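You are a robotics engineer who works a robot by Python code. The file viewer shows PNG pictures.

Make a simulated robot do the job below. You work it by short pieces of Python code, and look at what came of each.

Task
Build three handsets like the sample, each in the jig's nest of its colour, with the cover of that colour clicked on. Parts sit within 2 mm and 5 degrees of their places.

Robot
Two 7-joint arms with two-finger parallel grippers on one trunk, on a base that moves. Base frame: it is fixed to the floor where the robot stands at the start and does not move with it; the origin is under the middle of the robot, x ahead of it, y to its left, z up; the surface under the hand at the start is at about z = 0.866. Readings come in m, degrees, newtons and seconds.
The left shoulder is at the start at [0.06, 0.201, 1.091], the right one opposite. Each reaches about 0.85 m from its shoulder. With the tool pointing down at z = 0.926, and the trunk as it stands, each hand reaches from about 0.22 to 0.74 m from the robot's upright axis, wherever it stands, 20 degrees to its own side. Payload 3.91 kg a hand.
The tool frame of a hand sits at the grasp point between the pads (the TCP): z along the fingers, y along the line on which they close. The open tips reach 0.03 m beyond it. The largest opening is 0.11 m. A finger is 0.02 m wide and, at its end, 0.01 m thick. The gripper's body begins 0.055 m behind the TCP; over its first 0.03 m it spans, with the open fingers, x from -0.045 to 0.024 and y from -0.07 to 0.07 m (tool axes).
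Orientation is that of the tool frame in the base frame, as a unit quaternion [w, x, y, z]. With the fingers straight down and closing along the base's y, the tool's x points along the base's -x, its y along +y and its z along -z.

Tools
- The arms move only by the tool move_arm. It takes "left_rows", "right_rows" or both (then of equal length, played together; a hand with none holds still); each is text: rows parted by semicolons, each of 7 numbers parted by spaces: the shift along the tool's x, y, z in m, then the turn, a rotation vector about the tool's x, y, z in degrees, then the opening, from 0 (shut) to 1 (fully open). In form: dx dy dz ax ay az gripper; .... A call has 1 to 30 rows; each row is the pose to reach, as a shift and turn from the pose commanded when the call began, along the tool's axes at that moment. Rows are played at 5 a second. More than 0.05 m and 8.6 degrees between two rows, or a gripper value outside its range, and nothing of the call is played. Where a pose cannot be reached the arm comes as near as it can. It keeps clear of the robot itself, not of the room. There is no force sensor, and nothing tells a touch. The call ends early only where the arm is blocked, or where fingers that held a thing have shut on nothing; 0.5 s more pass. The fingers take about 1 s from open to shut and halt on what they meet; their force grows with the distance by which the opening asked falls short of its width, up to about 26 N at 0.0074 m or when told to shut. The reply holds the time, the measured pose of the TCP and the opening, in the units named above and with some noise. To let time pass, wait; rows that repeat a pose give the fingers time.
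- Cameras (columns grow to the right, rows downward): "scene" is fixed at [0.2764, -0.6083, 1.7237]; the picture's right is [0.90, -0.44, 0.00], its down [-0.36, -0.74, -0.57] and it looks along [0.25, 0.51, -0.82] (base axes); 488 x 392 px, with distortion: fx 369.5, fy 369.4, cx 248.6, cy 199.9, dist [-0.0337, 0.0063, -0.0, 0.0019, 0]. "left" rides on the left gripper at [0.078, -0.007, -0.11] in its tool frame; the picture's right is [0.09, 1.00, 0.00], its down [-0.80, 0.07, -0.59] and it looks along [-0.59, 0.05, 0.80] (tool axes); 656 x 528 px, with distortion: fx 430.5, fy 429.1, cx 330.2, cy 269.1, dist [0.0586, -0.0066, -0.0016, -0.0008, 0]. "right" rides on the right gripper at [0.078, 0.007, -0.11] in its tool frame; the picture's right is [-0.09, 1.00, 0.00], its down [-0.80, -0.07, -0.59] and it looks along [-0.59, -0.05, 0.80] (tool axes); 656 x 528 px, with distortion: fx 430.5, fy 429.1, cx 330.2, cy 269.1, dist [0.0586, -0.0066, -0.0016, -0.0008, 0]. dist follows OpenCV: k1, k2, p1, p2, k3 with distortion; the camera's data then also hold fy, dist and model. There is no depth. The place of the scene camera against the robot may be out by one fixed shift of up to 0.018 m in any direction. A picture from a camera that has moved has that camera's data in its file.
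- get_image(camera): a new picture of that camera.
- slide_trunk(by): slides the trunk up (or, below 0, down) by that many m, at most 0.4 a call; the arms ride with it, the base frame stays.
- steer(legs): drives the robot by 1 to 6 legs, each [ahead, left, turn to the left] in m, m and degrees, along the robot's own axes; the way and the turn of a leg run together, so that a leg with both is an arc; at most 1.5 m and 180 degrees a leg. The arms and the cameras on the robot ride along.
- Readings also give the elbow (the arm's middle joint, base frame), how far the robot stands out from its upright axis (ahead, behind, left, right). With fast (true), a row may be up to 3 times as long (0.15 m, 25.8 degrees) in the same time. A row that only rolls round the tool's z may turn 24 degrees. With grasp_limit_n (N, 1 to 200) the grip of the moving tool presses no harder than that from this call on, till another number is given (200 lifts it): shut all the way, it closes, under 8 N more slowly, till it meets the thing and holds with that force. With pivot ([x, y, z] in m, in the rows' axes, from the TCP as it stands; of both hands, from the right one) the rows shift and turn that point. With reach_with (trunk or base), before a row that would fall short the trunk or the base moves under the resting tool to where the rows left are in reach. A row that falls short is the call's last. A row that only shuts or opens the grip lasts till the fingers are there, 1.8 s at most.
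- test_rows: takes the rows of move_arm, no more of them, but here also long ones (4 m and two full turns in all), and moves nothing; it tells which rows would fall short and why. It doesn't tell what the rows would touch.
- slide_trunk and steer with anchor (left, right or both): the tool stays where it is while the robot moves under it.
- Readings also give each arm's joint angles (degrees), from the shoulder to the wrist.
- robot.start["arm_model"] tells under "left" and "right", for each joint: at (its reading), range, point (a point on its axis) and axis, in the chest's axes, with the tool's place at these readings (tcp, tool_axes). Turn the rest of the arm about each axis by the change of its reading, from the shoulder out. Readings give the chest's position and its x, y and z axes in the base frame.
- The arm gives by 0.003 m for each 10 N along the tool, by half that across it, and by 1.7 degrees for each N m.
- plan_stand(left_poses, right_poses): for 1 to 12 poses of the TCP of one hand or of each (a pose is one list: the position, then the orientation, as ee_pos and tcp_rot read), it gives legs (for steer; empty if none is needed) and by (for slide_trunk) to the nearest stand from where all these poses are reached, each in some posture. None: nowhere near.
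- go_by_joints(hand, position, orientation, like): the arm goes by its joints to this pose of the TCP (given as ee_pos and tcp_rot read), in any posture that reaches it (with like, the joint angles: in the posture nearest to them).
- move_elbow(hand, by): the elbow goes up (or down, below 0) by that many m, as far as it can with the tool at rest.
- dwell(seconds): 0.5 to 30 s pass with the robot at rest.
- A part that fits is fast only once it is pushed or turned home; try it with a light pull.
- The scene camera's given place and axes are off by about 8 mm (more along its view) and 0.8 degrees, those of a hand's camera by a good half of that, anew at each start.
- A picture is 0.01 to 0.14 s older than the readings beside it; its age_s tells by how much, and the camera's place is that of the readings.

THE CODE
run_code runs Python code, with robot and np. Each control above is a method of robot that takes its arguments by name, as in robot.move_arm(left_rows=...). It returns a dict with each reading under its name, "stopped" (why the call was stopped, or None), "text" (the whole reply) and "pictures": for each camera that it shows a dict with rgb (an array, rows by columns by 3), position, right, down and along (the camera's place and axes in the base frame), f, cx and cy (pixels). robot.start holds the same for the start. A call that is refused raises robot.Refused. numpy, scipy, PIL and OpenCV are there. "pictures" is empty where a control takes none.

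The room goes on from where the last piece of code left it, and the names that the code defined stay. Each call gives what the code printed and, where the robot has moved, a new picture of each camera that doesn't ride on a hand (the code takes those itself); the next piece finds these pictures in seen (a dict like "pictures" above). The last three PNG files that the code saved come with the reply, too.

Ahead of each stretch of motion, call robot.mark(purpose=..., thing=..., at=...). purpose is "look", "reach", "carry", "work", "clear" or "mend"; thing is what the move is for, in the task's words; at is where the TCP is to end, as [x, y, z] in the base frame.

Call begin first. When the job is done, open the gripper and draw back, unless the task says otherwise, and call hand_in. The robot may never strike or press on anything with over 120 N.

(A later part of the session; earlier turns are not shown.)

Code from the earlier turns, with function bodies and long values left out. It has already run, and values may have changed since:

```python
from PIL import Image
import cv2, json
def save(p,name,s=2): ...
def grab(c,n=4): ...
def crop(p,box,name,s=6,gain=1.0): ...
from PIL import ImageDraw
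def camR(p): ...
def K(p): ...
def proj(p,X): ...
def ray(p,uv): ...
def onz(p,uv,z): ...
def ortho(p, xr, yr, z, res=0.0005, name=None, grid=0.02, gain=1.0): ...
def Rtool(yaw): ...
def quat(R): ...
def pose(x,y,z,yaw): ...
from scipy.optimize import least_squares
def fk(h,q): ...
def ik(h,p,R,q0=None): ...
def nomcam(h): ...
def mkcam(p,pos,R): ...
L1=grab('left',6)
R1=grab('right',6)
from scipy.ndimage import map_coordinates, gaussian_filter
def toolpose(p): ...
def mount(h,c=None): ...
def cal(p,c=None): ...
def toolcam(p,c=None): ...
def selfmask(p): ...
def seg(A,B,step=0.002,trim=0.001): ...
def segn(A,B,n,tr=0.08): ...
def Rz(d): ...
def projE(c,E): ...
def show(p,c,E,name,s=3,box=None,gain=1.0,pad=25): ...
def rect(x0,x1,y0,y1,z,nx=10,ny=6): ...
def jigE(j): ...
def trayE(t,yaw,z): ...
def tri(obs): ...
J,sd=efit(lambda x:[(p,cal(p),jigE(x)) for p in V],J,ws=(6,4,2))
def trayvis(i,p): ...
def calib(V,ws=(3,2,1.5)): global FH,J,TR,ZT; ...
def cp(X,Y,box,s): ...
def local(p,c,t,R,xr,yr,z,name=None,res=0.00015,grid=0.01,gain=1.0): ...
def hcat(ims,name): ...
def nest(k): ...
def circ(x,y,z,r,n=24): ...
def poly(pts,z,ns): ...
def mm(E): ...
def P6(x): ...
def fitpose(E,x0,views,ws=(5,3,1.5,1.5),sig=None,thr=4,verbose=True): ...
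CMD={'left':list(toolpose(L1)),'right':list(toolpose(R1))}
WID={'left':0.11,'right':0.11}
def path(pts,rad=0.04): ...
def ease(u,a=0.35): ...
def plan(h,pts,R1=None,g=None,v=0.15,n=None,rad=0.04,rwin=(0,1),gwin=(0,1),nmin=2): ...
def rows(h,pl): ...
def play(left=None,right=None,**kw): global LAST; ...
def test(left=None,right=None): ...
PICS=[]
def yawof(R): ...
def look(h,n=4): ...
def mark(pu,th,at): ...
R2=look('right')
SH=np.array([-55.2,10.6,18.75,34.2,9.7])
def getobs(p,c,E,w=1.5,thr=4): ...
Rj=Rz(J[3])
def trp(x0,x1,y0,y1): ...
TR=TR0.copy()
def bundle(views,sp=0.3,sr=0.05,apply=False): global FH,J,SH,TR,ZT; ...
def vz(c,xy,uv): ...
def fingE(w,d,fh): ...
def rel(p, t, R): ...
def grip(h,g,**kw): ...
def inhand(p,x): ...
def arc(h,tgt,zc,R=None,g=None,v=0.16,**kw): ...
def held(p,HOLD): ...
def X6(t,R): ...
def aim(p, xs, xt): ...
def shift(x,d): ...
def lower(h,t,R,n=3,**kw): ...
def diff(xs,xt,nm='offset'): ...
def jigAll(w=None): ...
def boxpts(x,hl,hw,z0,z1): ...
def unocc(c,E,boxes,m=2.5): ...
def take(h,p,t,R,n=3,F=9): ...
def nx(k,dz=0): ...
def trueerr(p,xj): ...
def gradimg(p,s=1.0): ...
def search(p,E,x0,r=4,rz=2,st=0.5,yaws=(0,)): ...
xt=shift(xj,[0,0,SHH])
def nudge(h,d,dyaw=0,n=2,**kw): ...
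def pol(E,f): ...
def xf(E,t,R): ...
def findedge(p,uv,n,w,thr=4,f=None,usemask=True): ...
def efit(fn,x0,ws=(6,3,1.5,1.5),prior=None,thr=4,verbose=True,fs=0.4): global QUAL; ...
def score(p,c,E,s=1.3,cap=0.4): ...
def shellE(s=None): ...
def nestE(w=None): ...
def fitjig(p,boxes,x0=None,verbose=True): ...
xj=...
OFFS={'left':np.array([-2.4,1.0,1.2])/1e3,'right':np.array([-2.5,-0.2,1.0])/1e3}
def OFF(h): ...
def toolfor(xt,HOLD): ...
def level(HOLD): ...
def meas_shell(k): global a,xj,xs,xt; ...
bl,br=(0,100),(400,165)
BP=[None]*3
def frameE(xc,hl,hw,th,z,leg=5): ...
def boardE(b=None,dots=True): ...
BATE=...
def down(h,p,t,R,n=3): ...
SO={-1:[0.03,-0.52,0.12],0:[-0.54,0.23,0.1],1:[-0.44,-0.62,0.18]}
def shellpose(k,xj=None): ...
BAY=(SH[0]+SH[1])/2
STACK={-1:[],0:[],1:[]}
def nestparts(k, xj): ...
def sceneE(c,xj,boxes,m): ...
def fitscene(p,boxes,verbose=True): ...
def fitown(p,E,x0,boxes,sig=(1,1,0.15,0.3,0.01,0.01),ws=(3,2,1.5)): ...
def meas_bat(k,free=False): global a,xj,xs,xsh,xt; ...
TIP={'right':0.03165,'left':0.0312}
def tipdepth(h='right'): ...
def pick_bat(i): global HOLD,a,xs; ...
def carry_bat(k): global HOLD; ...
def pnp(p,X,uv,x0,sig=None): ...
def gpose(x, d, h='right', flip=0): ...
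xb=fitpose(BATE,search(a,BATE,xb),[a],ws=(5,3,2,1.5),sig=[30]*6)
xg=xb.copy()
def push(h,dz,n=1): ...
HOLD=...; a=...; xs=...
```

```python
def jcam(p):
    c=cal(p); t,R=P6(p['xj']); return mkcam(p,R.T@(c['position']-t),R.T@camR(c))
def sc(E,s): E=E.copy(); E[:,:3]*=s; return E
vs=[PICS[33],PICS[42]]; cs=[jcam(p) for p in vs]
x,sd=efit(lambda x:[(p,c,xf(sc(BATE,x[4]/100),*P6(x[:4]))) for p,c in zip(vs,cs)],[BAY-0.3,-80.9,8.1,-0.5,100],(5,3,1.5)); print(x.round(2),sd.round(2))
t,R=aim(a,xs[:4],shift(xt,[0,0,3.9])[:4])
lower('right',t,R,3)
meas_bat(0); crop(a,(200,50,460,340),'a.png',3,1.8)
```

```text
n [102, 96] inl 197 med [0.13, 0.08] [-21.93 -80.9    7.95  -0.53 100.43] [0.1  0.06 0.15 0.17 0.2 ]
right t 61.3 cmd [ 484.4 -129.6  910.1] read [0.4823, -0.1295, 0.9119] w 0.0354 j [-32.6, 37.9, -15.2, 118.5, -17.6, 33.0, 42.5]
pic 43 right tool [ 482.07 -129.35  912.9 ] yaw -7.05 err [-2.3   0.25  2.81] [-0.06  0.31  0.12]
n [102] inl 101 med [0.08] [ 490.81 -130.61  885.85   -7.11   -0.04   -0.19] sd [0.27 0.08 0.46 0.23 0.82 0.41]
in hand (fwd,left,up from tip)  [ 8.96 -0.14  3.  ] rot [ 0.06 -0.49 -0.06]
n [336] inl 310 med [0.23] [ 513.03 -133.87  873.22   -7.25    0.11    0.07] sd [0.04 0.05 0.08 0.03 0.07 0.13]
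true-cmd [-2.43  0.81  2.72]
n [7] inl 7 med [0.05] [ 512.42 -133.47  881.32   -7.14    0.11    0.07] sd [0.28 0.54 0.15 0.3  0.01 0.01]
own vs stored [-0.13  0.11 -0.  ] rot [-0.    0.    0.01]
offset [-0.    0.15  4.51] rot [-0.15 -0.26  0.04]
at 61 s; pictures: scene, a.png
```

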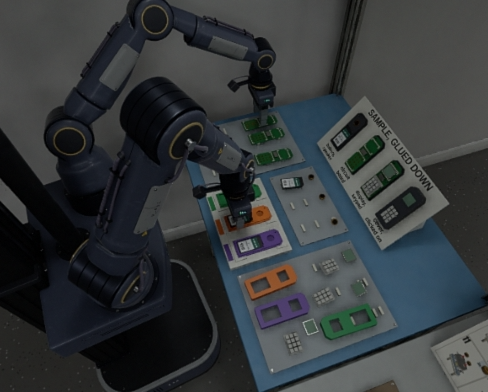

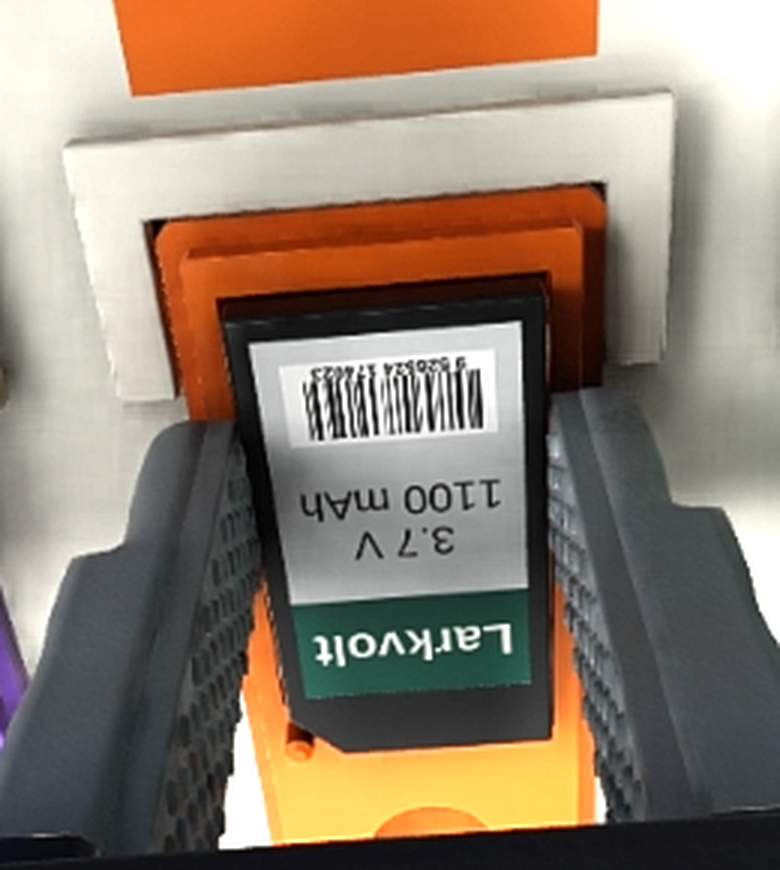

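```python
mark('clear','battery',CMD['right'][0]+[0,0,0.03])
grip('right',0.042)
d,r=meas_bat(0,True); crop(a,(200,50,460,340),'a.png',3,1.8)
assert abs(d[2])<0.7
STACK[0].append('battery'); TIP['right']=0.03155
BATE=sc(BATE,1.004)
x=np.array(BP[0][:4]); x[2]=877.5; tgt=x[:3]/1e3+[0,0,TIP['right']+0.008]
mark('reach','battery',tgt-[0,0,0.011])
play(right=arc('right',tgt,0.95,Rtool(x[3]),0.046,v=0.12))
a=look('right'); x=fitpose(BATE,np.r_[search(a,BATE,x),0,0],[a],ws=(4,3,2,1.5),sig=[30,30,3,30,5,5]); inhand(a,x)
show(a,cal(a),xf(BATE,*P6(x)),'b.png',2,(0,0,656,360),1.3)
```

```text
right t 62.0 cmd [ 484.4 -129.6  910.1] read [0.4819, -0.1297, 0.9119] w 0.0425 j [-33.2, 37.8, -15.6, 118.8, -17.9, 32.5, 43.0]
pic 44 right tool [ 481.24 -128.11  911.77] yaw -7.10 err [-3.13  1.5   1.67] [-0.15 -0.09  0.06]
n [102] inl 102 med [0.11] [ 490.44 -129.44  880.02   -7.25   -0.23   -0.31] sd [0.28 0.08 0.5  0.24 0.88 0.43]
in hand (fwd,left,up from tip)  [ 9.24 -0.11 -1.77] rot [-0.09 -0.2  -0.15]
n [314] inl 291 med [0.22] [ 512.58 -132.42  872.09   -7.28    0.22    0.11] sd [0.04 0.05 0.1  0.03 0.07 0.15]
true-cmd [-2.83  0.67  2.69]
n [7] inl 7 med [0.05] [ 511.96 -132.09  880.19   -7.18    0.22    0.11] sd [0.29 0.53 0.15 0.3  0.01 0.01]
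own vs stored [-0.13  0.05 -0.  ] rot [-0.  0.  0.]
offset [ 0.13 -0.07 -0.21] rot [-0.45 -0.41 -0.07]
right t 64.9 cmd [680.8 -83.4 915.2] read [0.6797, -0.0822, 0.919] w 0.0454 j [-24.7, 60.0, -13.4, 69.7, -9.0, 57.3, 41.9]
pic 45 right tool [680.13 -82.8  917.83] yaw -19.35 err [-0.67  0.56  2.58] [-0.06  0.   -0.01]
n [102] inl 102 med [0.1] [680.4  -82.58 877.75 -19.37   0.04  -0.32] sd [0.22 0.11 0.51 0.24 0.97 0.49]
in hand (fwd,left,up from tip)  [  0.17   0.33 -10.08] rot [ 0.09 -0.3  -0.02]
at 65 s; pictures: scene, a.png, b.png
```

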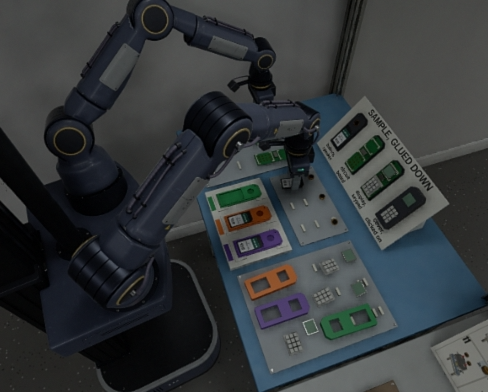

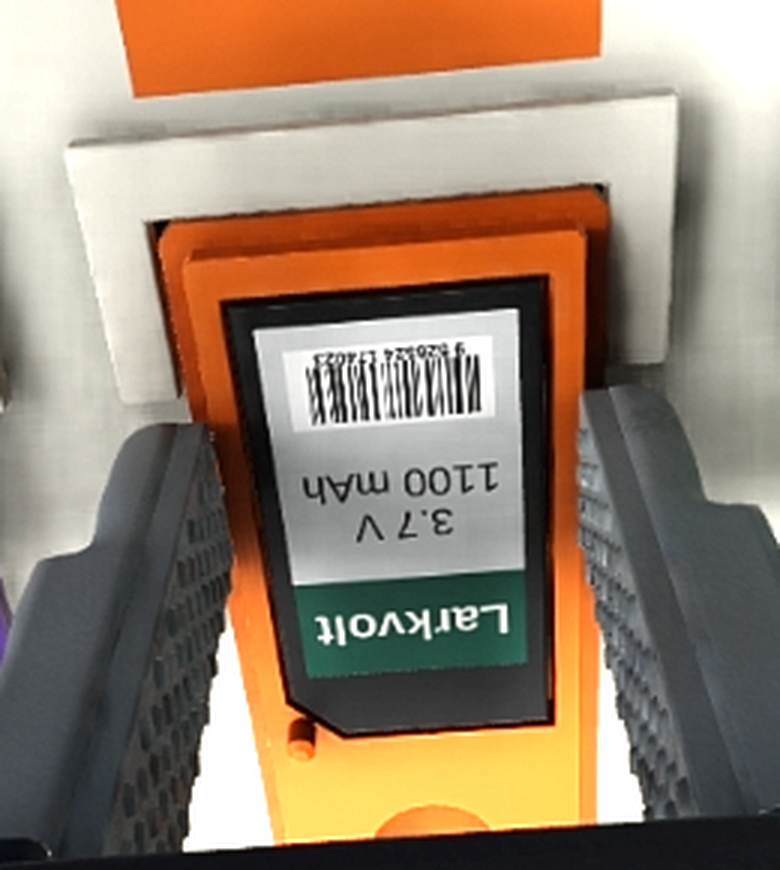

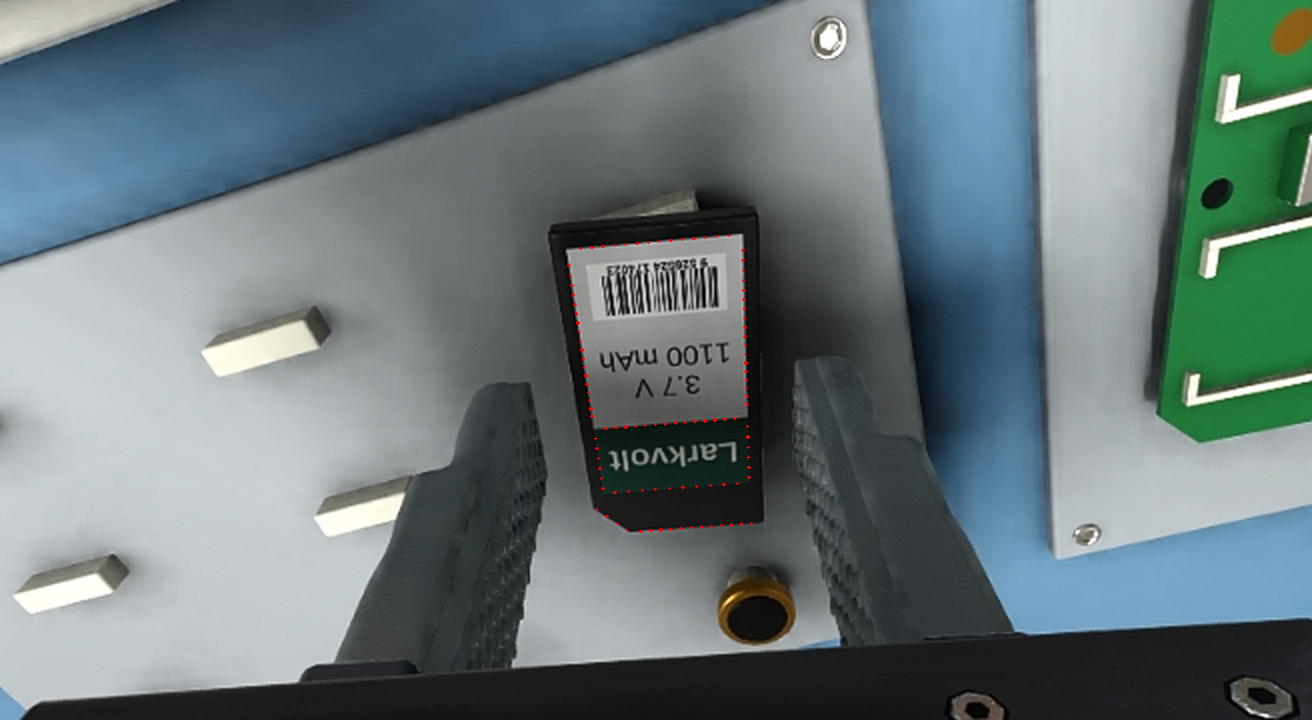

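```python
def seize(h,E,x,d,xg=None,flip=0,zt=0.8,yt=1.3,lag=0.5,F=9,sig=(30,30,3,30,5,5),n=3,close=True):
    # go down from the hover picture a so that the nominal tip is at d in the part frame; check; close
    global a,xs,HOLD
    xg=x if xg is None else xg; d=np.array(d,float)
    down(h,a,*gpose(xg,d-[0,0,lag],flip=flip),n=n); xs=np.r_[x,0,0][:6]
    for it in range(3):
        a=look(h); xs=fitpose(E,search(a,E,xs,r=3,rz=1,st=0.75),[a],ws=(5,3,2,1.5),sig=sig); HOLD=inhand(a,xs)
        e=HOLD[0]+HOLD[1]@d/1e3-[0,0,0.030]; print('tip error (tool axes)',(e*1e3).round(2))
        if abs(e[2])<zt/1e3 and abs(e[1])<yt/1e3: break
        assert np.linalg.norm(e)<0.004 and it<2
        play(**{h:plan(h,[CMD[h][0]+CMD[h][1]@e],n=1)})
    if not close: return
    grip(h,0,grasp_limit_n=F)
    a=look(h); xs=fitpose(E,search(a,E,held(a,HOLD),r=2,rz=1,st=0.66),[a],ws=(5,3,2,1.5),sig=sig); HOLD=inhand(a,xs)
seize('right',BATE,x,[0,0,-2.2],xg=x[:4])
assert abs(WID['right']-0.0355)<0.001
carry_bat(1); show(a,cal(a),a['E'],'a.png',2,(0,0,656,360),1.3)
```

```text
right t 65.8 cmd [681.1 -83.1 902.5] read [0.6786, -0.0825, 0.9058] w 0.0454 j [-24.4, 61.1, -13.4, 70.2, -9.0, 55.8, 42.0]
pic 46 right tool [678.9  -82.71 904.62] yaw -19.28 err [-2.17  0.44  2.15] [-0.11  0.09  0.08]
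n [102] inl 102 med [0.12] [680.03 -82.81 876.98 -19.38  -0.27  -0.12] sd [0.22 0.11 0.45 0.23 0.84 0.42]
in hand (fwd,left,up from tip)  [1.13 0.31 2.36] rot [-0.18 -0.18 -0.1 ]
tip error (tool axes) [-1.14  0.3  -0.16]
right t 67.3 cmd [681.1 -83.1 902.5] read [0.6787, -0.0823, 0.9044] w 0.0353 j [-24.2, 61.2, -13.3, 70.0, -8.9, 55.9, 41.8]
pic 47 right tool [679.7  -82.77 904.08] yaw -19.39 err [-1.37  0.37  1.61] [ 0.03  0.22 -0.02]
n [100] inl 98 med [0.1] [680.55 -83.23 877.16 -19.5    0.02  -0.09] sd [0.22 0.11 0.45 0.23 0.84 0.43]
in hand (fwd,left,up from tip)  [ 1.07 -0.16  3.08] rot [ 0.01 -0.32 -0.11]
right t 70.0 cmd [502.  -52.3 915.4] read [0.5006, -0.0517, 0.9189] w 0.0353 j [-39.4, 44.9, -12.5, 108.2, -13.4, 38.4, 47.9]
pic 48 right tool [500.92 -50.35 917.42] yaw -6.89 err [-1.06  1.99  2.02] [0.25 0.16 0.09]
n [100] inl 99 med [0.11] [501.87 -50.52 890.5   -7.02   0.39  -0.1 ] sd [0.23 0.07 0.45 0.23 0.81 0.42]
in hand (fwd,left,up from tip)  [ 1.06 -0.17  3.09] rot [ 0.16 -0.29 -0.13]
n [284] inl 254 med [0.21] [ 513.75 -132.34  871.64   -7.36    0.11   -0.12] sd [0.05 0.06 0.1  0.05 0.12 0.12]
true-cmd [-1.89  0.98  3.45]
n [41] inl 41 med [0.16] [523.49 -53.64 879.89  -7.19   0.11  -0.12] sd [0.1  0.22 0.14 0.25 0.01 0.01]
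own vs stored [ 0.03 -0.06 -0.01] rot [-0.    0.   -0.01]
offset [-0.01  0.41 10.66] rot [0.28 0.02 0.18]
in hand (fwd,left,up from tip)  [ 1.06 -0.17  3.09] rot [ 0.16 -0.29 -0.13]
at 70 s; pictures: scene, a.png
```

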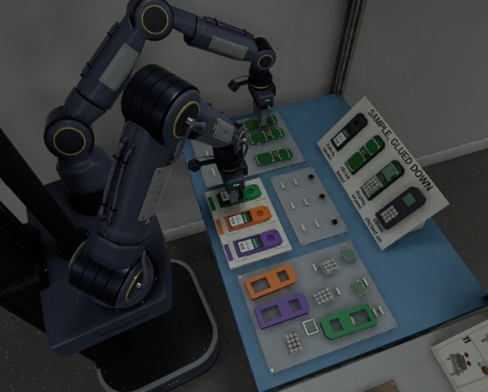

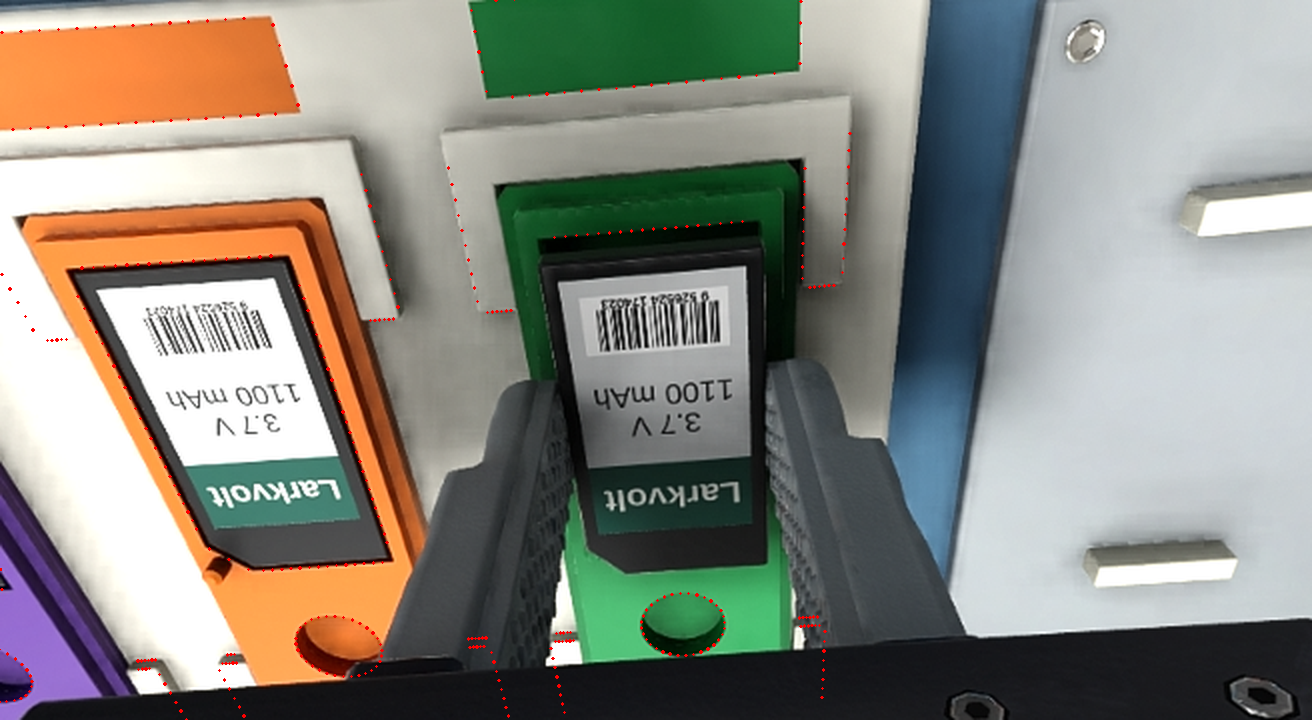

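```python
t,R=aim(a,xs[:4],shift(xt,[0,0,tipdepth()-0.3])[:4])
lower('right',t,R,3)
d,r=meas_bat(1)
if abs(d[0])<0.6 and abs(d[1])<0.55 and d[2]<5.3:
    mark('clear','battery',CMD['right'][0]+[0,0,0.03])
    grip('right',0.042)
    d,r=meas_bat(1,True)
crop(a,(200,50,460,340),'a.png',3,1.8)
ims=[]
for p,b in ((PICS[45],(350,275,410,335)),(PICS[23],(300,290,360,350)),(PICS[34],(365,265,425,325))):
    crop(p,b,'b.png',9,1.5); ims.append(Image.open('b.png').copy())
hcat(ims,'b.png')
```

```text
right t 70.9 cmd [501.9 -52.7 909.1] read [0.4999, -0.0524, 0.9124] w 0.0353 j [-39.4, 45.6, -12.8, 108.5, -13.6, 37.2, 48.3]
pic 49 right tool [501.   -52.18 913.95] yaw -7.24 err [-0.95  0.55  4.88] [ 0.17 -0.15 -0.08]
n [100] inl 99 med [0.11] [502.08 -52.39 887.07  -7.36   0.36  -0.4 ] sd [0.23 0.07 0.45 0.23 0.88 0.43]
in hand (fwd,left,up from tip)  [ 1.04 -0.16  3.12] rot [ 0.17 -0.27 -0.12]
n [253] inl 203 med [0.27] [ 513.58 -133.46  873.94   -7.31    0.28   -0.07] sd [0.06 0.06 0.11 0.06 0.15 0.13]
true-cmd [-1.58  0.78  3.75]
n [35] inl 35 med [0.2] [523.5  -54.76 882.39  -7.15   0.28  -0.07] sd [0.1  0.25 0.14 0.25 0.01 0.01]
own vs stored [ 0.27 -0.03 -0.03] rot [-0.    0.   -0.02]
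offset [ 0.25 -0.29  4.7 ] rot [ 0.08 -0.33 -0.21]
right t 71.6 cmd [501.9 -52.7 909.1] read [0.4995, -0.0521, 0.9123] w 0.0422 j [-39.5, 45.7, -12.8, 108.4, -13.5, 37.2, 48.4]
pic 50 right tool [501.89 -50.81 911.14] yaw -7.27 err [-0.06  1.92  2.07] [ 0.17 -0.14 -0.11]
n [102] inl 102 med [0.11] [503.1  -50.97 878.99  -7.48   0.05  -0.42] sd [0.24 0.08 0.47 0.24 0.91 0.45]
in hand (fwd,left,up from tip)  [ 1.16 -0.11 -2.15] rot [-0.14 -0.3  -0.21]
n [235] inl 205 med [0.21] [ 514.27 -133.    871.23   -7.37    0.13   -0.11] sd [0.06 0.06 0.11 0.06 0.14 0.13]
true-cmd [-1.45  1.57  3.87]
n [30] inl 30 med [0.09] [524.18 -54.32 879.52  -7.26   0.13  -0.11] sd [0.23 0.11 0.15 0.15 0.01 0.01]
own vs stored [ 0.19 -0.06  0.01] rot [-0.   -0.   -0.07]
offset [ 0.47  0.66 -0.49] rot [-0.08 -0.31 -0.22]
at 72 s; pictures: scene, a.png, b.png
```

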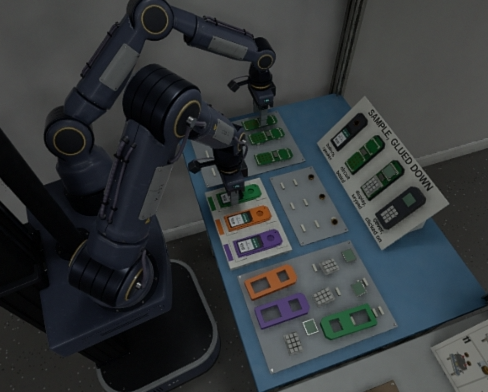

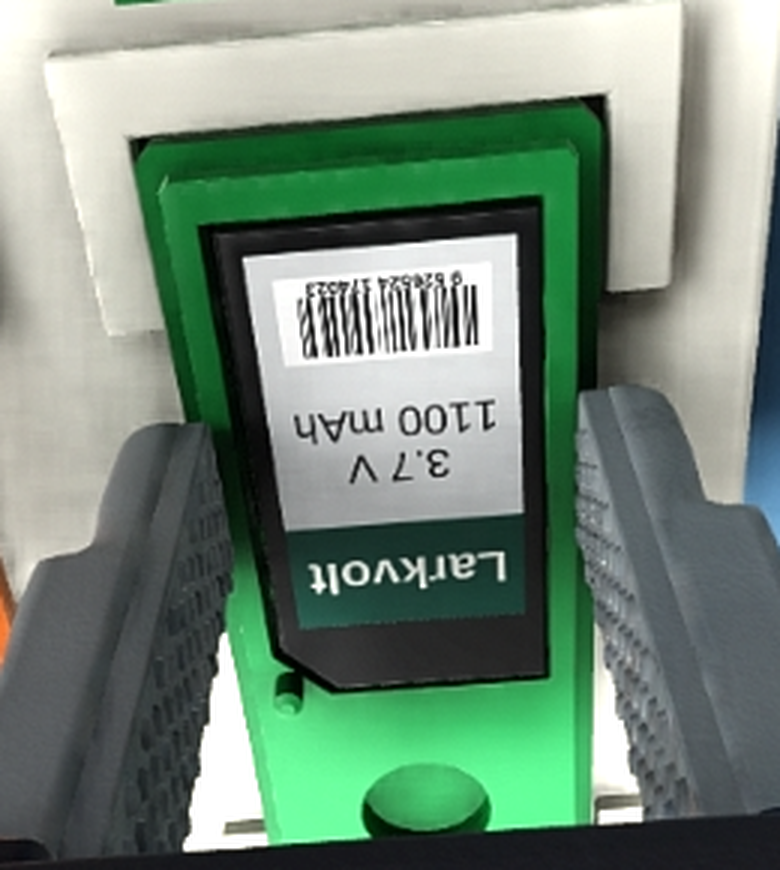

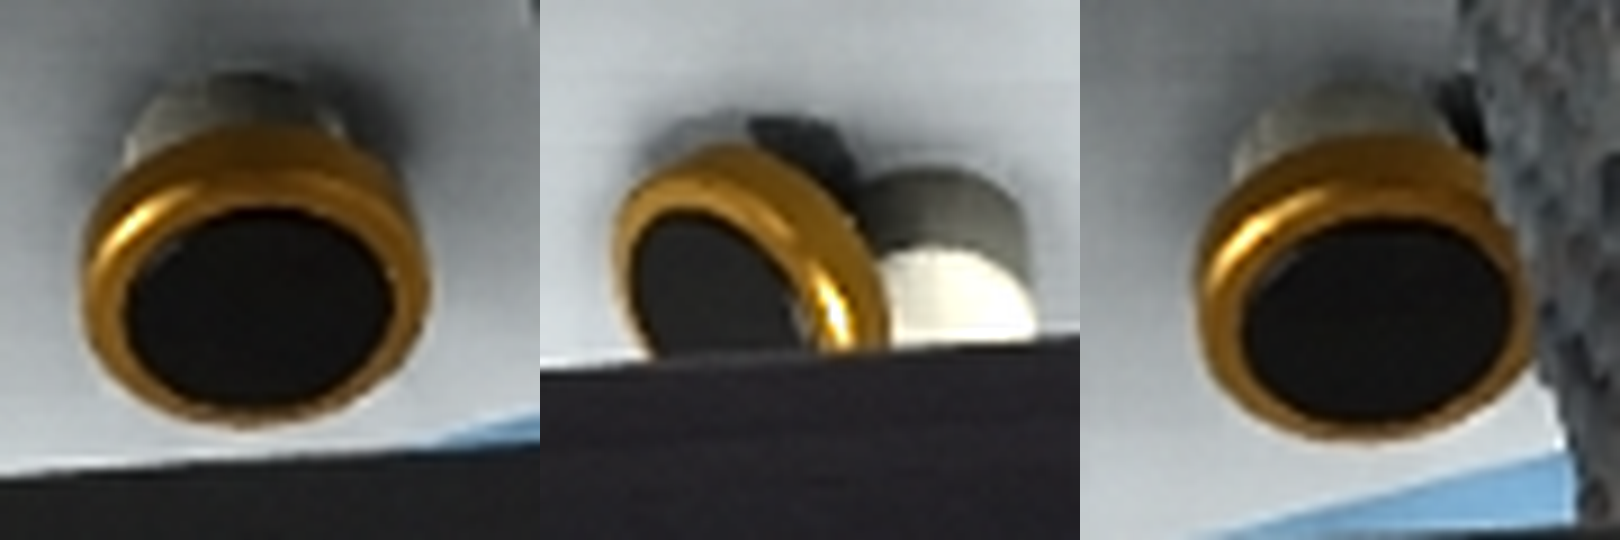

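```python
STACK[1].append('battery'); SO[1]=[-0.25,-0.68,0.11]; SO[0]=[-0.65,0.3,0.1]; SO[-1]=[0.02,-0.55,-0.05]
def spkE(r=None): return mm(pol(circ(0,0,0,RB_ if r is None else r,40),-1))
p=PICS[45]; x0=onz(cal(p),cp(260,307,(350,275),9),0.878)[0]*1e3; print(x0)
x,sd=efit(lambda x:[(q,cal(q),xf(spkE(x[3]),x[:3]/1e3,np.eye(3))) for q in (p,L1)],np.r_[x0,6.9],(4,2,1.5)); print(x.round(2),sd.round(2)); KP=[x[:3]]
p=PICS[34]; x0=onz(cal(p),cp(298,320,(365,265),9),0.878)[0]*1e3; print(x0)
x,sd=efit(lambda x:[(q,cal(q),xf(spkE(x[3]),x[:3]/1e3,np.eye(3))) for q in (p,R1)],np.r_[x0,6.9],(4,2,1.5)); print(x.round(2),sd.round(2)); KP.append(x[:3])
RB_=7.0
vs=[PICS[23],R1,R2]
def fn(x):
    return [(q,cal(q),xf(spkE(),*P6(np.r_[x[:3]+x[5+3*i:8+3*i],0,x[3:5]]))) for i,q in enumerate(vs)]
x,sd=efit(fn,np.r_[718.6,-246.2,872,35,0,np.zeros(9)],(6,4,2,1.5),lambda x:x[5:]/1.5); print(x.round(2),sd.round(2)); K3=np.r_[x[:3],0,x[3:5]]
ims=[]
for q,c,E in fn(x):
    show(q,c,E,'a.png',pad=12); ims.append(Image.open('a.png').copy())
hcat(ims,'a.png')
```

```text
[741.04493602 -86.8668949  878.        ]
n [33, 40] inl 63 med [0.12, 0.36] [745.4  -88.18 873.24   7.23] [3.11 0.82 3.63 0.17]
[ 729.78795853 -160.78240749  878.        ]
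n [27, 17] inl 36 med [0.27, 0.19] [ 732.92 -160.97  875.33    7.72] [0.65 0.29 0.76 0.18]
n [17, 40, 0] inl 57 med [0.09, 0.13, None] [ 717.1  -247.06  874.56   37.3   -18.85    0.07   -0.1     0.06   -0.07    0.1    -0.06    0.      0.      0.  ] [4.04 1.1  4.73 3.39 5.51 1.28 1.45 1.34 1.28 1.45 1.34 1.5  1.5  1.5 ]
at 72 s; pictures: a.png
```

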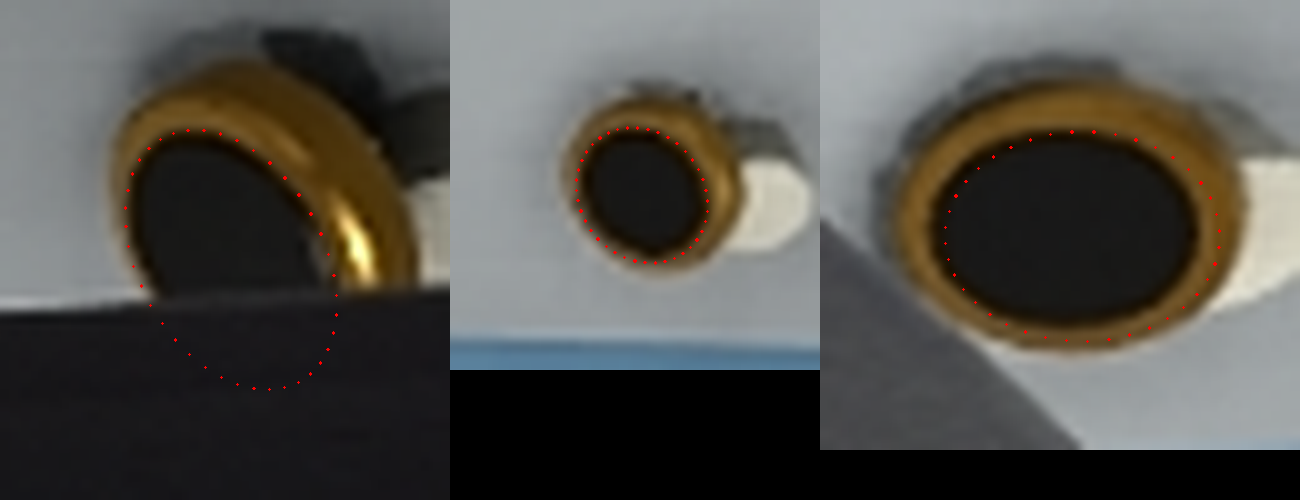

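```python
OFFS['right']=np.array([-1.9,0.8,2.2])/1e3
tgt=np.array([0.7415,-0.087,0.8775+TIP['right']+0.008]); mark('reach','speaker',tgt-[0,0,0.011])
pl=arc('right',tgt,0.95,Rtool(J[3]),0.028,v=0.12); test(right=pl); play(right=pl)
a=look('right')
x0=search(a,spkE(),[741.5,-87,877.5,J[3]],rz=0)
vs=[a,PICS[45],PICS[46],L1]
def fn(x): return [(q,cal(q),xf(spkE(x[3]),(x[:3]+x[4+3*i:7+3*i])/1e3,np.eye(3))) for i,q in enumerate(vs)]
x,sd=efit(fn,np.r_[x0[:3],7,np.zeros(12)],(6,4,2,1.5),lambda x:x[4:]/2.5); print(x.round(2),sd.round(2))
crop(a,(250,130,400,270),'a.png',8,1.8)
```

```text
every row is in reach
right t 74.7 cmd [743.4 -87.8 914.8] read [0.7398, -0.0883, 0.9187] w 0.0274 j [-19.4, 68.8, -10.3, 49.4, -10.7, 67.6, 26.9]
pic 51 right tool [742.   -87.87 917.25] yaw -7.33 err [-1.4  -0.07  2.4 ] [-0.13 -0.16 -0.06]
n [38, 31, 0, 40] inl 80 med [0.38, 0.3, None, 0.36] [737.57 -86.8  883.21   7.41   1.04  -0.46   0.18  -1.21   0.05   0.15   0.     0.    -0.     0.17   0.41  -0.33] [4.81 1.86 6.58 0.33 2.11 1.55 1.97 1.93 1.5  1.95 2.5  2.5  2.5  1.94 1.52 2.12]
at 75 s; pictures: scene, a.png
```

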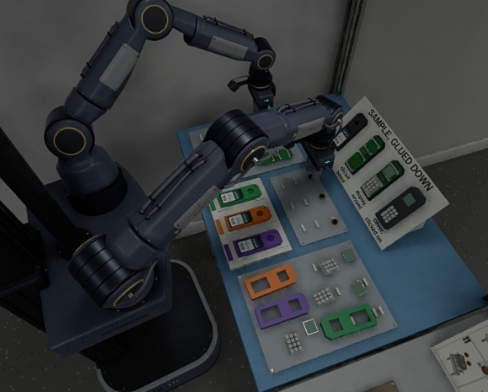

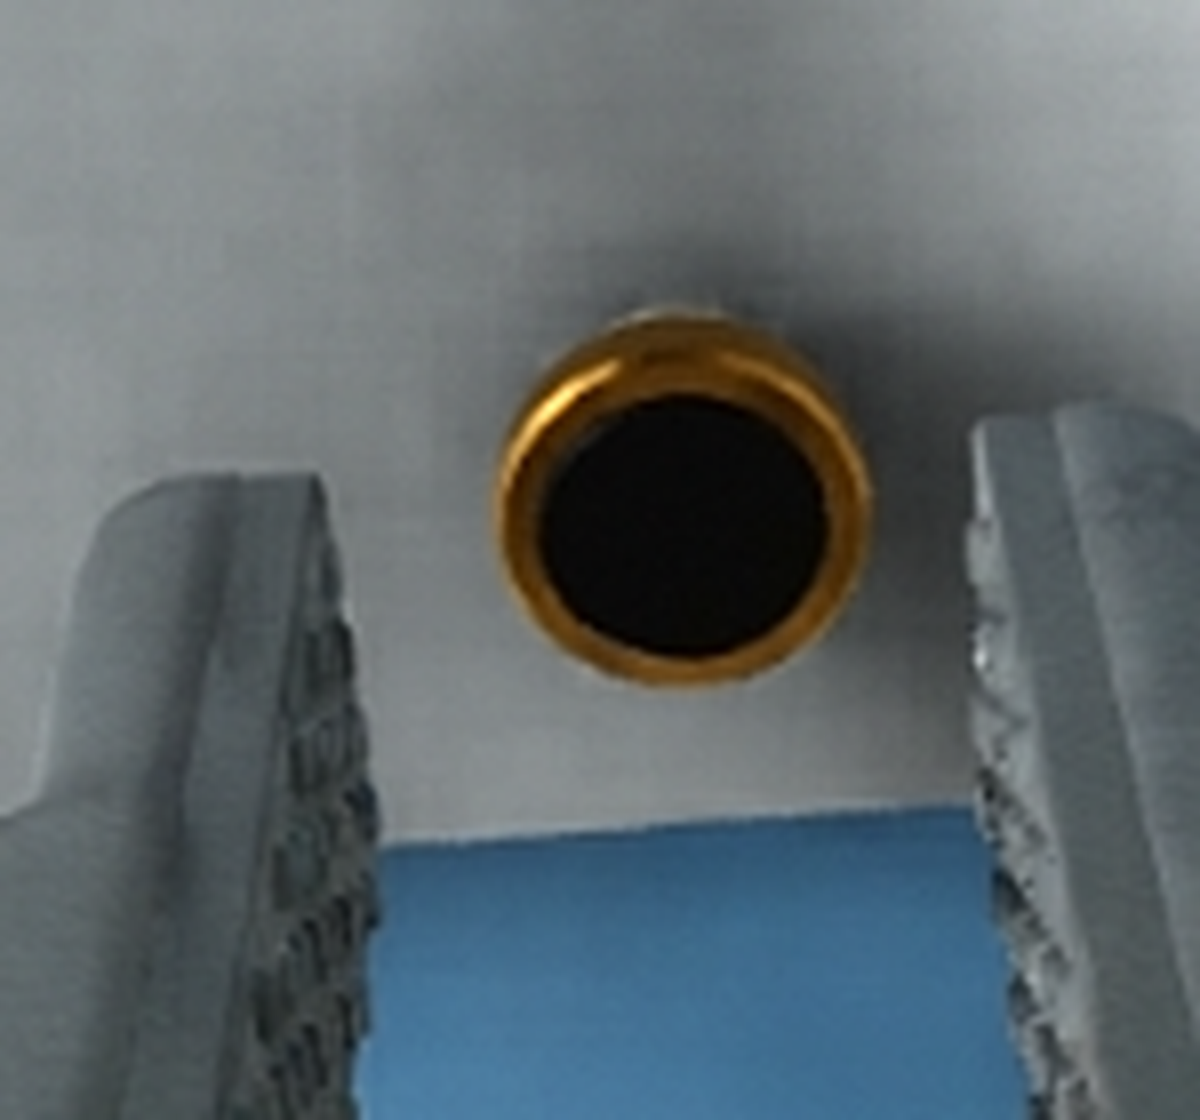

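```python
def blob(p,uv,r=26):
    u,v=int(uv[0]),int(uv[1]); s=4; A=p['rgbf'][v-r:v+r,u-r:u+r].astype(np.float32); A=cv2.resize(A,None,fx=s,fy=s,interpolation=cv2.INTER_CUBIC)
    Rr=A[...,0]; c0=np.median(Rr[r*s-8:r*s+8,r*s-8:r*s+8]); pts=[]
    for an in np.linspace(0,2*np.pi,48,endpoint=False):
        t=np.arange(4,r*s-1,0.5); pr=map_coordinates(Rr,[r*s+t*np.sin(an),r*s+t*np.cos(an)],order=1)
        i=np.argmax(pr>c0+18)
        if i==0: continue
        hi=pr[i:i+14].max(); j=max(0,i-10)+np.argmax(pr[max(0,i-10):]>(c0+hi)/2)
        pts.append([u-r+(r*s+t[j]*np.cos(an)+0.5)/s-0.5,v-r+(r*s+t[j]*np.sin(an)+0.5)/s-0.5])
    return np.array(pts)
obs=[]
for p,uv in ((a,cp(685,526,(250,130),8)),(PICS[45],cp(260,307,(350,275),9)),(L1,cp(1142,858,bl,5))):
    q=blob(p,uv); e=cv2.fitEllipse(q.astype(np.float32)); obs.append((cal(p),np.array(e[0])))
    for z in (0.876,0.878,0.880):
        W=onz(cal(p),q,z); e=cv2.fitEllipse((W[:,:2]*1e3).astype(np.float32)); print(z,np.round(e[0],2),np.round(e[1],2))
print(tri(obs)); print(tri(obs[:2]))
print(onz(cal(a),[cp(400,847,(250,130),8),cp(950,806,(250,130),8)],0.864)@Rj*1e3, (Rj.T@np.r_[TR[1][:2],0])[0]+TR[1][2])
```

```text
0.876 [742.57 -87.08] [14.   14.13]
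0.878 [741.57 -86.89] [13.81 13.94]
0.88 [740.57 -86.71] [13.62 13.75]
0.876 [743.14 -87.5 ] [13.97 14.61]
0.878 [741.39 -87.04] [13.79 14.41]
0.88 [739.63 -86.59] [13.6  14.22]
0.876 [742.78 -88.14] [13.48 13.99]
0.878 [741.22 -87.69] [13.4  13.91]
0.88 [739.67 -87.24] [13.32 13.82]
(array([ 0.74110431, -0.08713983,  0.87822917]), [array([-0.9, -0.2]), array([-0.4,  0.2]), array([0.5, 0.1])])
(array([ 0.74145033, -0.08694781,  0.87780839]), [array([-0.2, -0. ]), array([ 0.2, -0. ])])
[[771.63392664  -7.94723214 864.        ]
 [771.62481127  22.48667271 864.        ]] 770.0882161973652
at 75 s; pictures: none, as the robot has not moved
```

```python
RB_=6.95
def fitspk(p,x0,sz=0.7,st=0.01,verbose=True):
    x0=np.r_[x0,0,0][:6].astype(float); c=cal(p); q=blob(p,proj(c,x0[:3]/1e3),30); q=blob(p,cv2.fitEllipse(q.astype(np.float32))[0],30); d=ray(c,q)
    def f(x):
        t,R=P6(x); n=R[:,2]; W=c['position']+d*(((t-c['position'])@n)/(d@n))[:,None]
        r=(np.linalg.norm(W-t,axis=1)*1e3-RB_)/0.15; return np.r_[np.sign(r)*np.sqrt(np.log1p(r*r)),(x-x0)/[50,50,sz,0.01,st,st]]
    s=least_squares(f,x0); s=least_squares(f,s.x)
    if verbose: print('spk',s.x.round(2),'res',np.median(abs(s.fun[:-6])*0.15).round(3),len(q))
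    return s.x
x=fitspk(a,[741.6,-86.9,877.8,J[3]]); inhand(a,x)
down('right',a,*gpose(x,[0,0,-2.3]))
a=look('right'); xs=fitspk(a,x,sz=3); HOLD=inhand(a,xs); crop(a,(250,150,400,290),'a.png',6,1.8)
```

```text
spk [741.65 -86.92 877.8   -7.27  -0.    -0.  ] res 0.04 48
in hand (fwd,left,up from tip)  [-0.59  0.97 -9.45] rot [0.11 0.18 0.06]
right t 75.7 cmd [743.  -86.9 903.1] read [0.7409, -0.0857, 0.9043] w 0.0274 j [-19.1, 69.9, -10.3, 49.7, -10.7, 66.2, 27.1]
pic 52 right tool [740.41 -85.51 905.  ] yaw -7.31 err [-2.64  1.34  1.9 ] [-0.29 -0.27 -0.09]
spk [740.2  -86.12 878.69  -7.27  -0.    -0.  ] res 0.037 48
in hand (fwd,left,up from tip)  [-0.19 -0.56  3.69] rot [0.15 0.13 0.04]
at 76 s; pictures: scene, a.png
```

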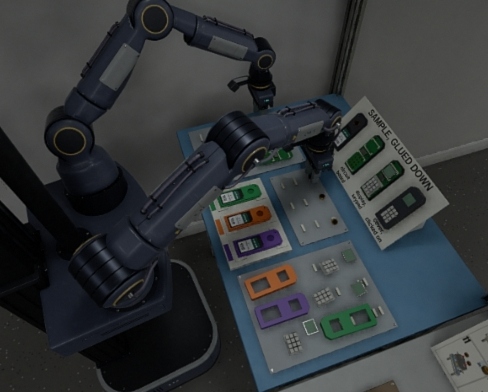

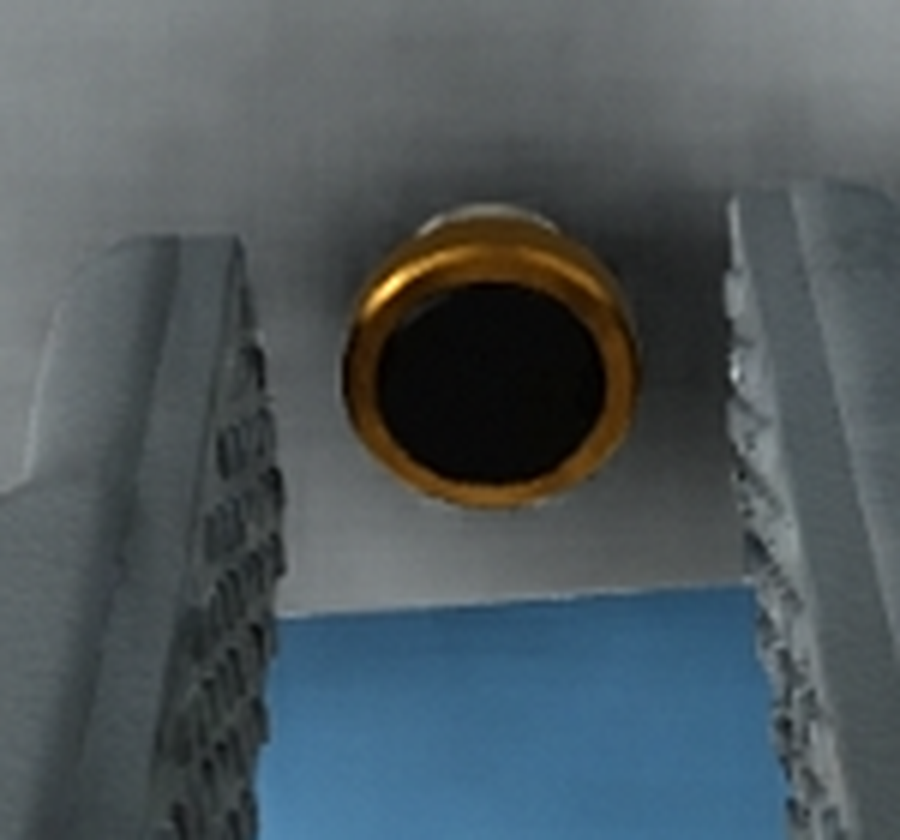

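```python
grip('right',0,grasp_limit_n=9)
a=look('right'); xs=fitspk(a,held(a,HOLD),sz=3); HOLD=inhand(a,xs); assert abs(WID['right']-0.0177)<0.001
def shellE2():
    E=shellE(); O=[pol(segn((-56,s*21.9,0),(48,s*21.9,0),20),-s) for s in(-1,1)]
    return np.vstack([mm(np.vstack(O)),E])
def meas_spk(k,free=False):
    global a,xs,xj,xt,xsh
    a=look('right'); x0=held(a,HOLD)
    if free: x0=shift(x0,[0,0,-5])
    xs=fitspk(a,x0,sz=3); inhand(a,xs); B=[boxpts(xs,9,9,-5,0)]
    xj=fitscene(a,B); xsh=fitown(a,shellE(),shellpose(k,xj),B); xt=shift(xsh,[SH[3],0,0]); return diff(xs,xt)
def carry_spk(k):
    global HOLD
    t,R=toolfor(shift(shellpose(k),[SH[3],0,5+3.5]),level(HOLD)); mark('carry','speaker',t-[0,0,0.004])
    play(right=arc('right',t,0.945,R,v=0.10)); meas_spk(k); HOLD=inhand(a,xs)
carry_spk(1); show(a,cal(a),a['E'],'a.png',2,(0,0,656,360),1.3)
```

```text
right t 77.3 cmd [743.  -86.9 903.1] read [0.7399, -0.0868, 0.9059] w 0.0169 j [-19.0, 69.9, -10.2, 49.5, -10.6, 66.4, 26.9]
pic 53 right tool [740.69 -86.59 905.85] yaw -7.30 err [-2.36  0.26  2.75] [ 0.02 -0.15 -0.08]
spk [739.45 -86.53 879.46  -7.26   0.3    0.16] res 0.034 48
in hand (fwd,left,up from tip)  [-1.23 -0.16  3.61] rot [0.15 0.13 0.04]
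right t 80.0 cmd [559.8 -59.8 914. ] read [0.5562, -0.059, 0.9167] w 0.0169 j [-34.2, 48.9, -12.6, 97.7, -12.6, 43.3, 42.3]
pic 54 right tool [557.41 -60.55 916.05] yaw -7.27 err [-2.39 -0.8   2.09] [ 0.05  0.1  -0.07]
spk [555.85 -60.49 890.12  -7.23   0.18   0.24] res 0.062 48
in hand (fwd,left,up from tip)  [-1.52 -0.15  4.06] rot [0.15 0.13 0.04]
n [170] inl 169 med [0.23] [ 513.73 -134.58  872.34   -7.39    0.12   -0.11] sd [0.09 0.09 0.18 0.08 0.21 0.25]
true-cmd [-3.24  0.54  2.69]
n [46] inl 43 med [0.16] [523.69 -55.91 880.62  -7.23   0.12  -0.11] sd [0.11 0.09 0.14 0.23 0.01 0.01]
own vs stored [ 0.03 -0.01  0.01] rot [0.   0.   0.04]
offset [-1.71 -0.47  9.44] rot [0.06 0.34 0.  ]
in hand (fwd,left,up from tip)  [-1.52 -0.15  4.06] rot [0.15 0.13 0.04]
at 80 s; pictures: scene, a.png
```

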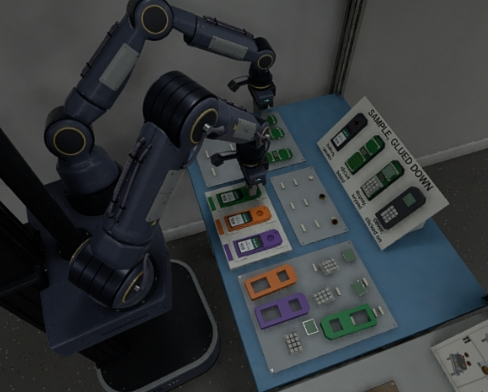

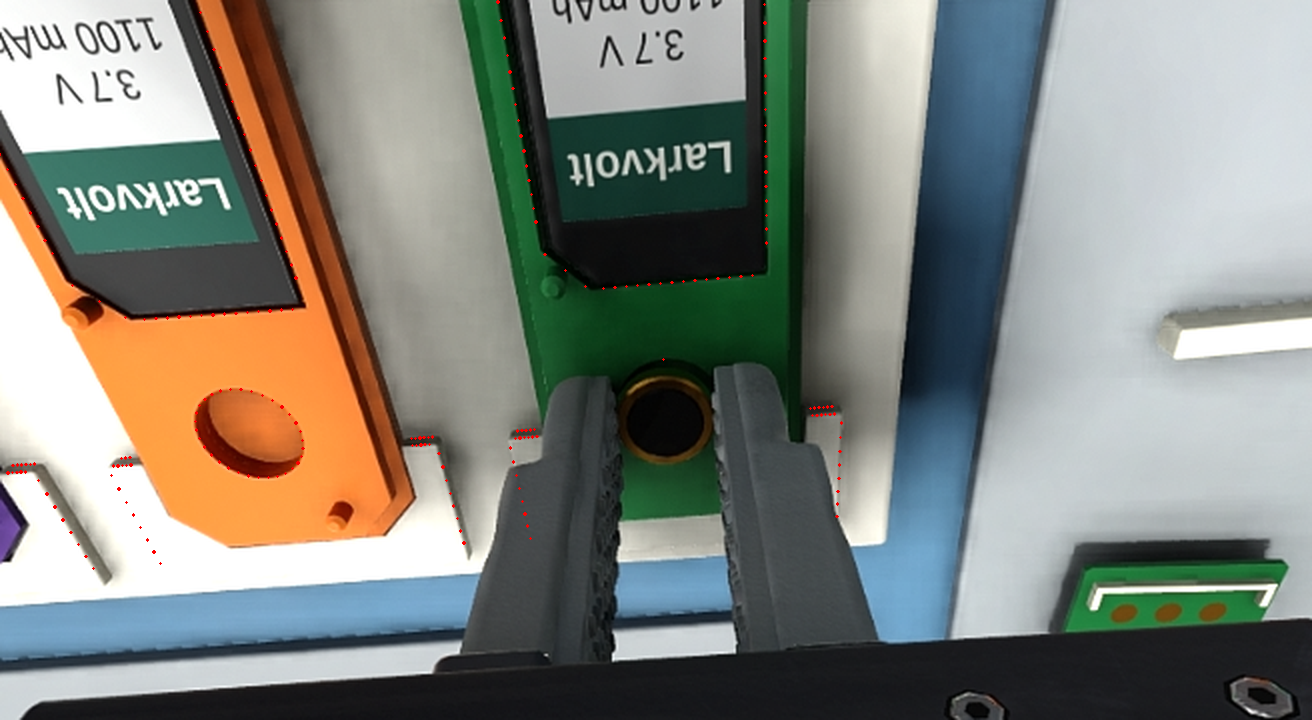

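```python
def alongray(p,x,dz):
    c=cal(p); d=x[:3]/1e3-c['position']; y=np.array(x,float); y[:3]+=d/d[2]*dz; return y
xs2=alongray(a,xs,-0.6); HOLD=inhand(a,xs2)
t,R=aim(a,np.r_[xs2[:3],xt[3]],shift(xt,[0,0,tipdepth()-0.1])[:4])
lower('right',t,R,3)
d,r=meas_spk(1)
def spkview(name='a.png'):
    im=local(a,cal(a),*P6(xt),(-0.02,0.02),(-0.02,0.02),0,res=0.00004,grid=0,gain=2.5); dr=ImageDraw.Draw(im)
    for an in np.linspace(0,6.283,48):
        X,Y=500+9.5/0.04*np.cos(an),500+9.5/0.04*np.sin(an); dr.ellipse([X-1.5,Y-1.5,X+1.5,Y+1.5],fill=(255,0,0))
    im.save(name)
spkview()
```

```text
in hand (fwd,left,up from tip)  [-1.19 -0.17  3.46] rot [0.15 0.13 0.04]
right t 81.4 cmd [561.2 -59.4 910. ] read [0.5589, -0.0585, 0.9134] w 0.0169 j [-33.9, 49.6, -12.5, 97.4, -12.6, 43.0, 42.1]
pic 55 right tool [558.57 -58.39 913.25] yaw -7.26 err [-2.68  1.04  3.21] [ 0.07  0.03 -0.06]
spk [546.33 -56.48 905.26  -7.22   0.21   0.16] res 0.241 46
in hand (fwd,left,up from tip)  [-12.38   0.34  22.  ] rot [0.15 0.13 0.04]
n [155] inl 143 med [0.21] [ 512.91 -132.71  873.34   -7.43    0.28   -0.21] sd [0.09 0.1  0.2  0.08 0.22 0.27]
true-cmd [-2.69  0.64  2.52]
n [46] inl 42 med [0.18] [522.9  -54.09 881.85  -7.3    0.28  -0.21] sd [0.11 0.09 0.15 0.23 0.01 0.01]
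own vs stored [ 0.01 -0.03  0.02] rot [0.   0.   0.02]
offset [-10.57   0.72  23.32] rot [-0.06  0.38  0.08]
at 81 s; pictures: scene, a.png
```

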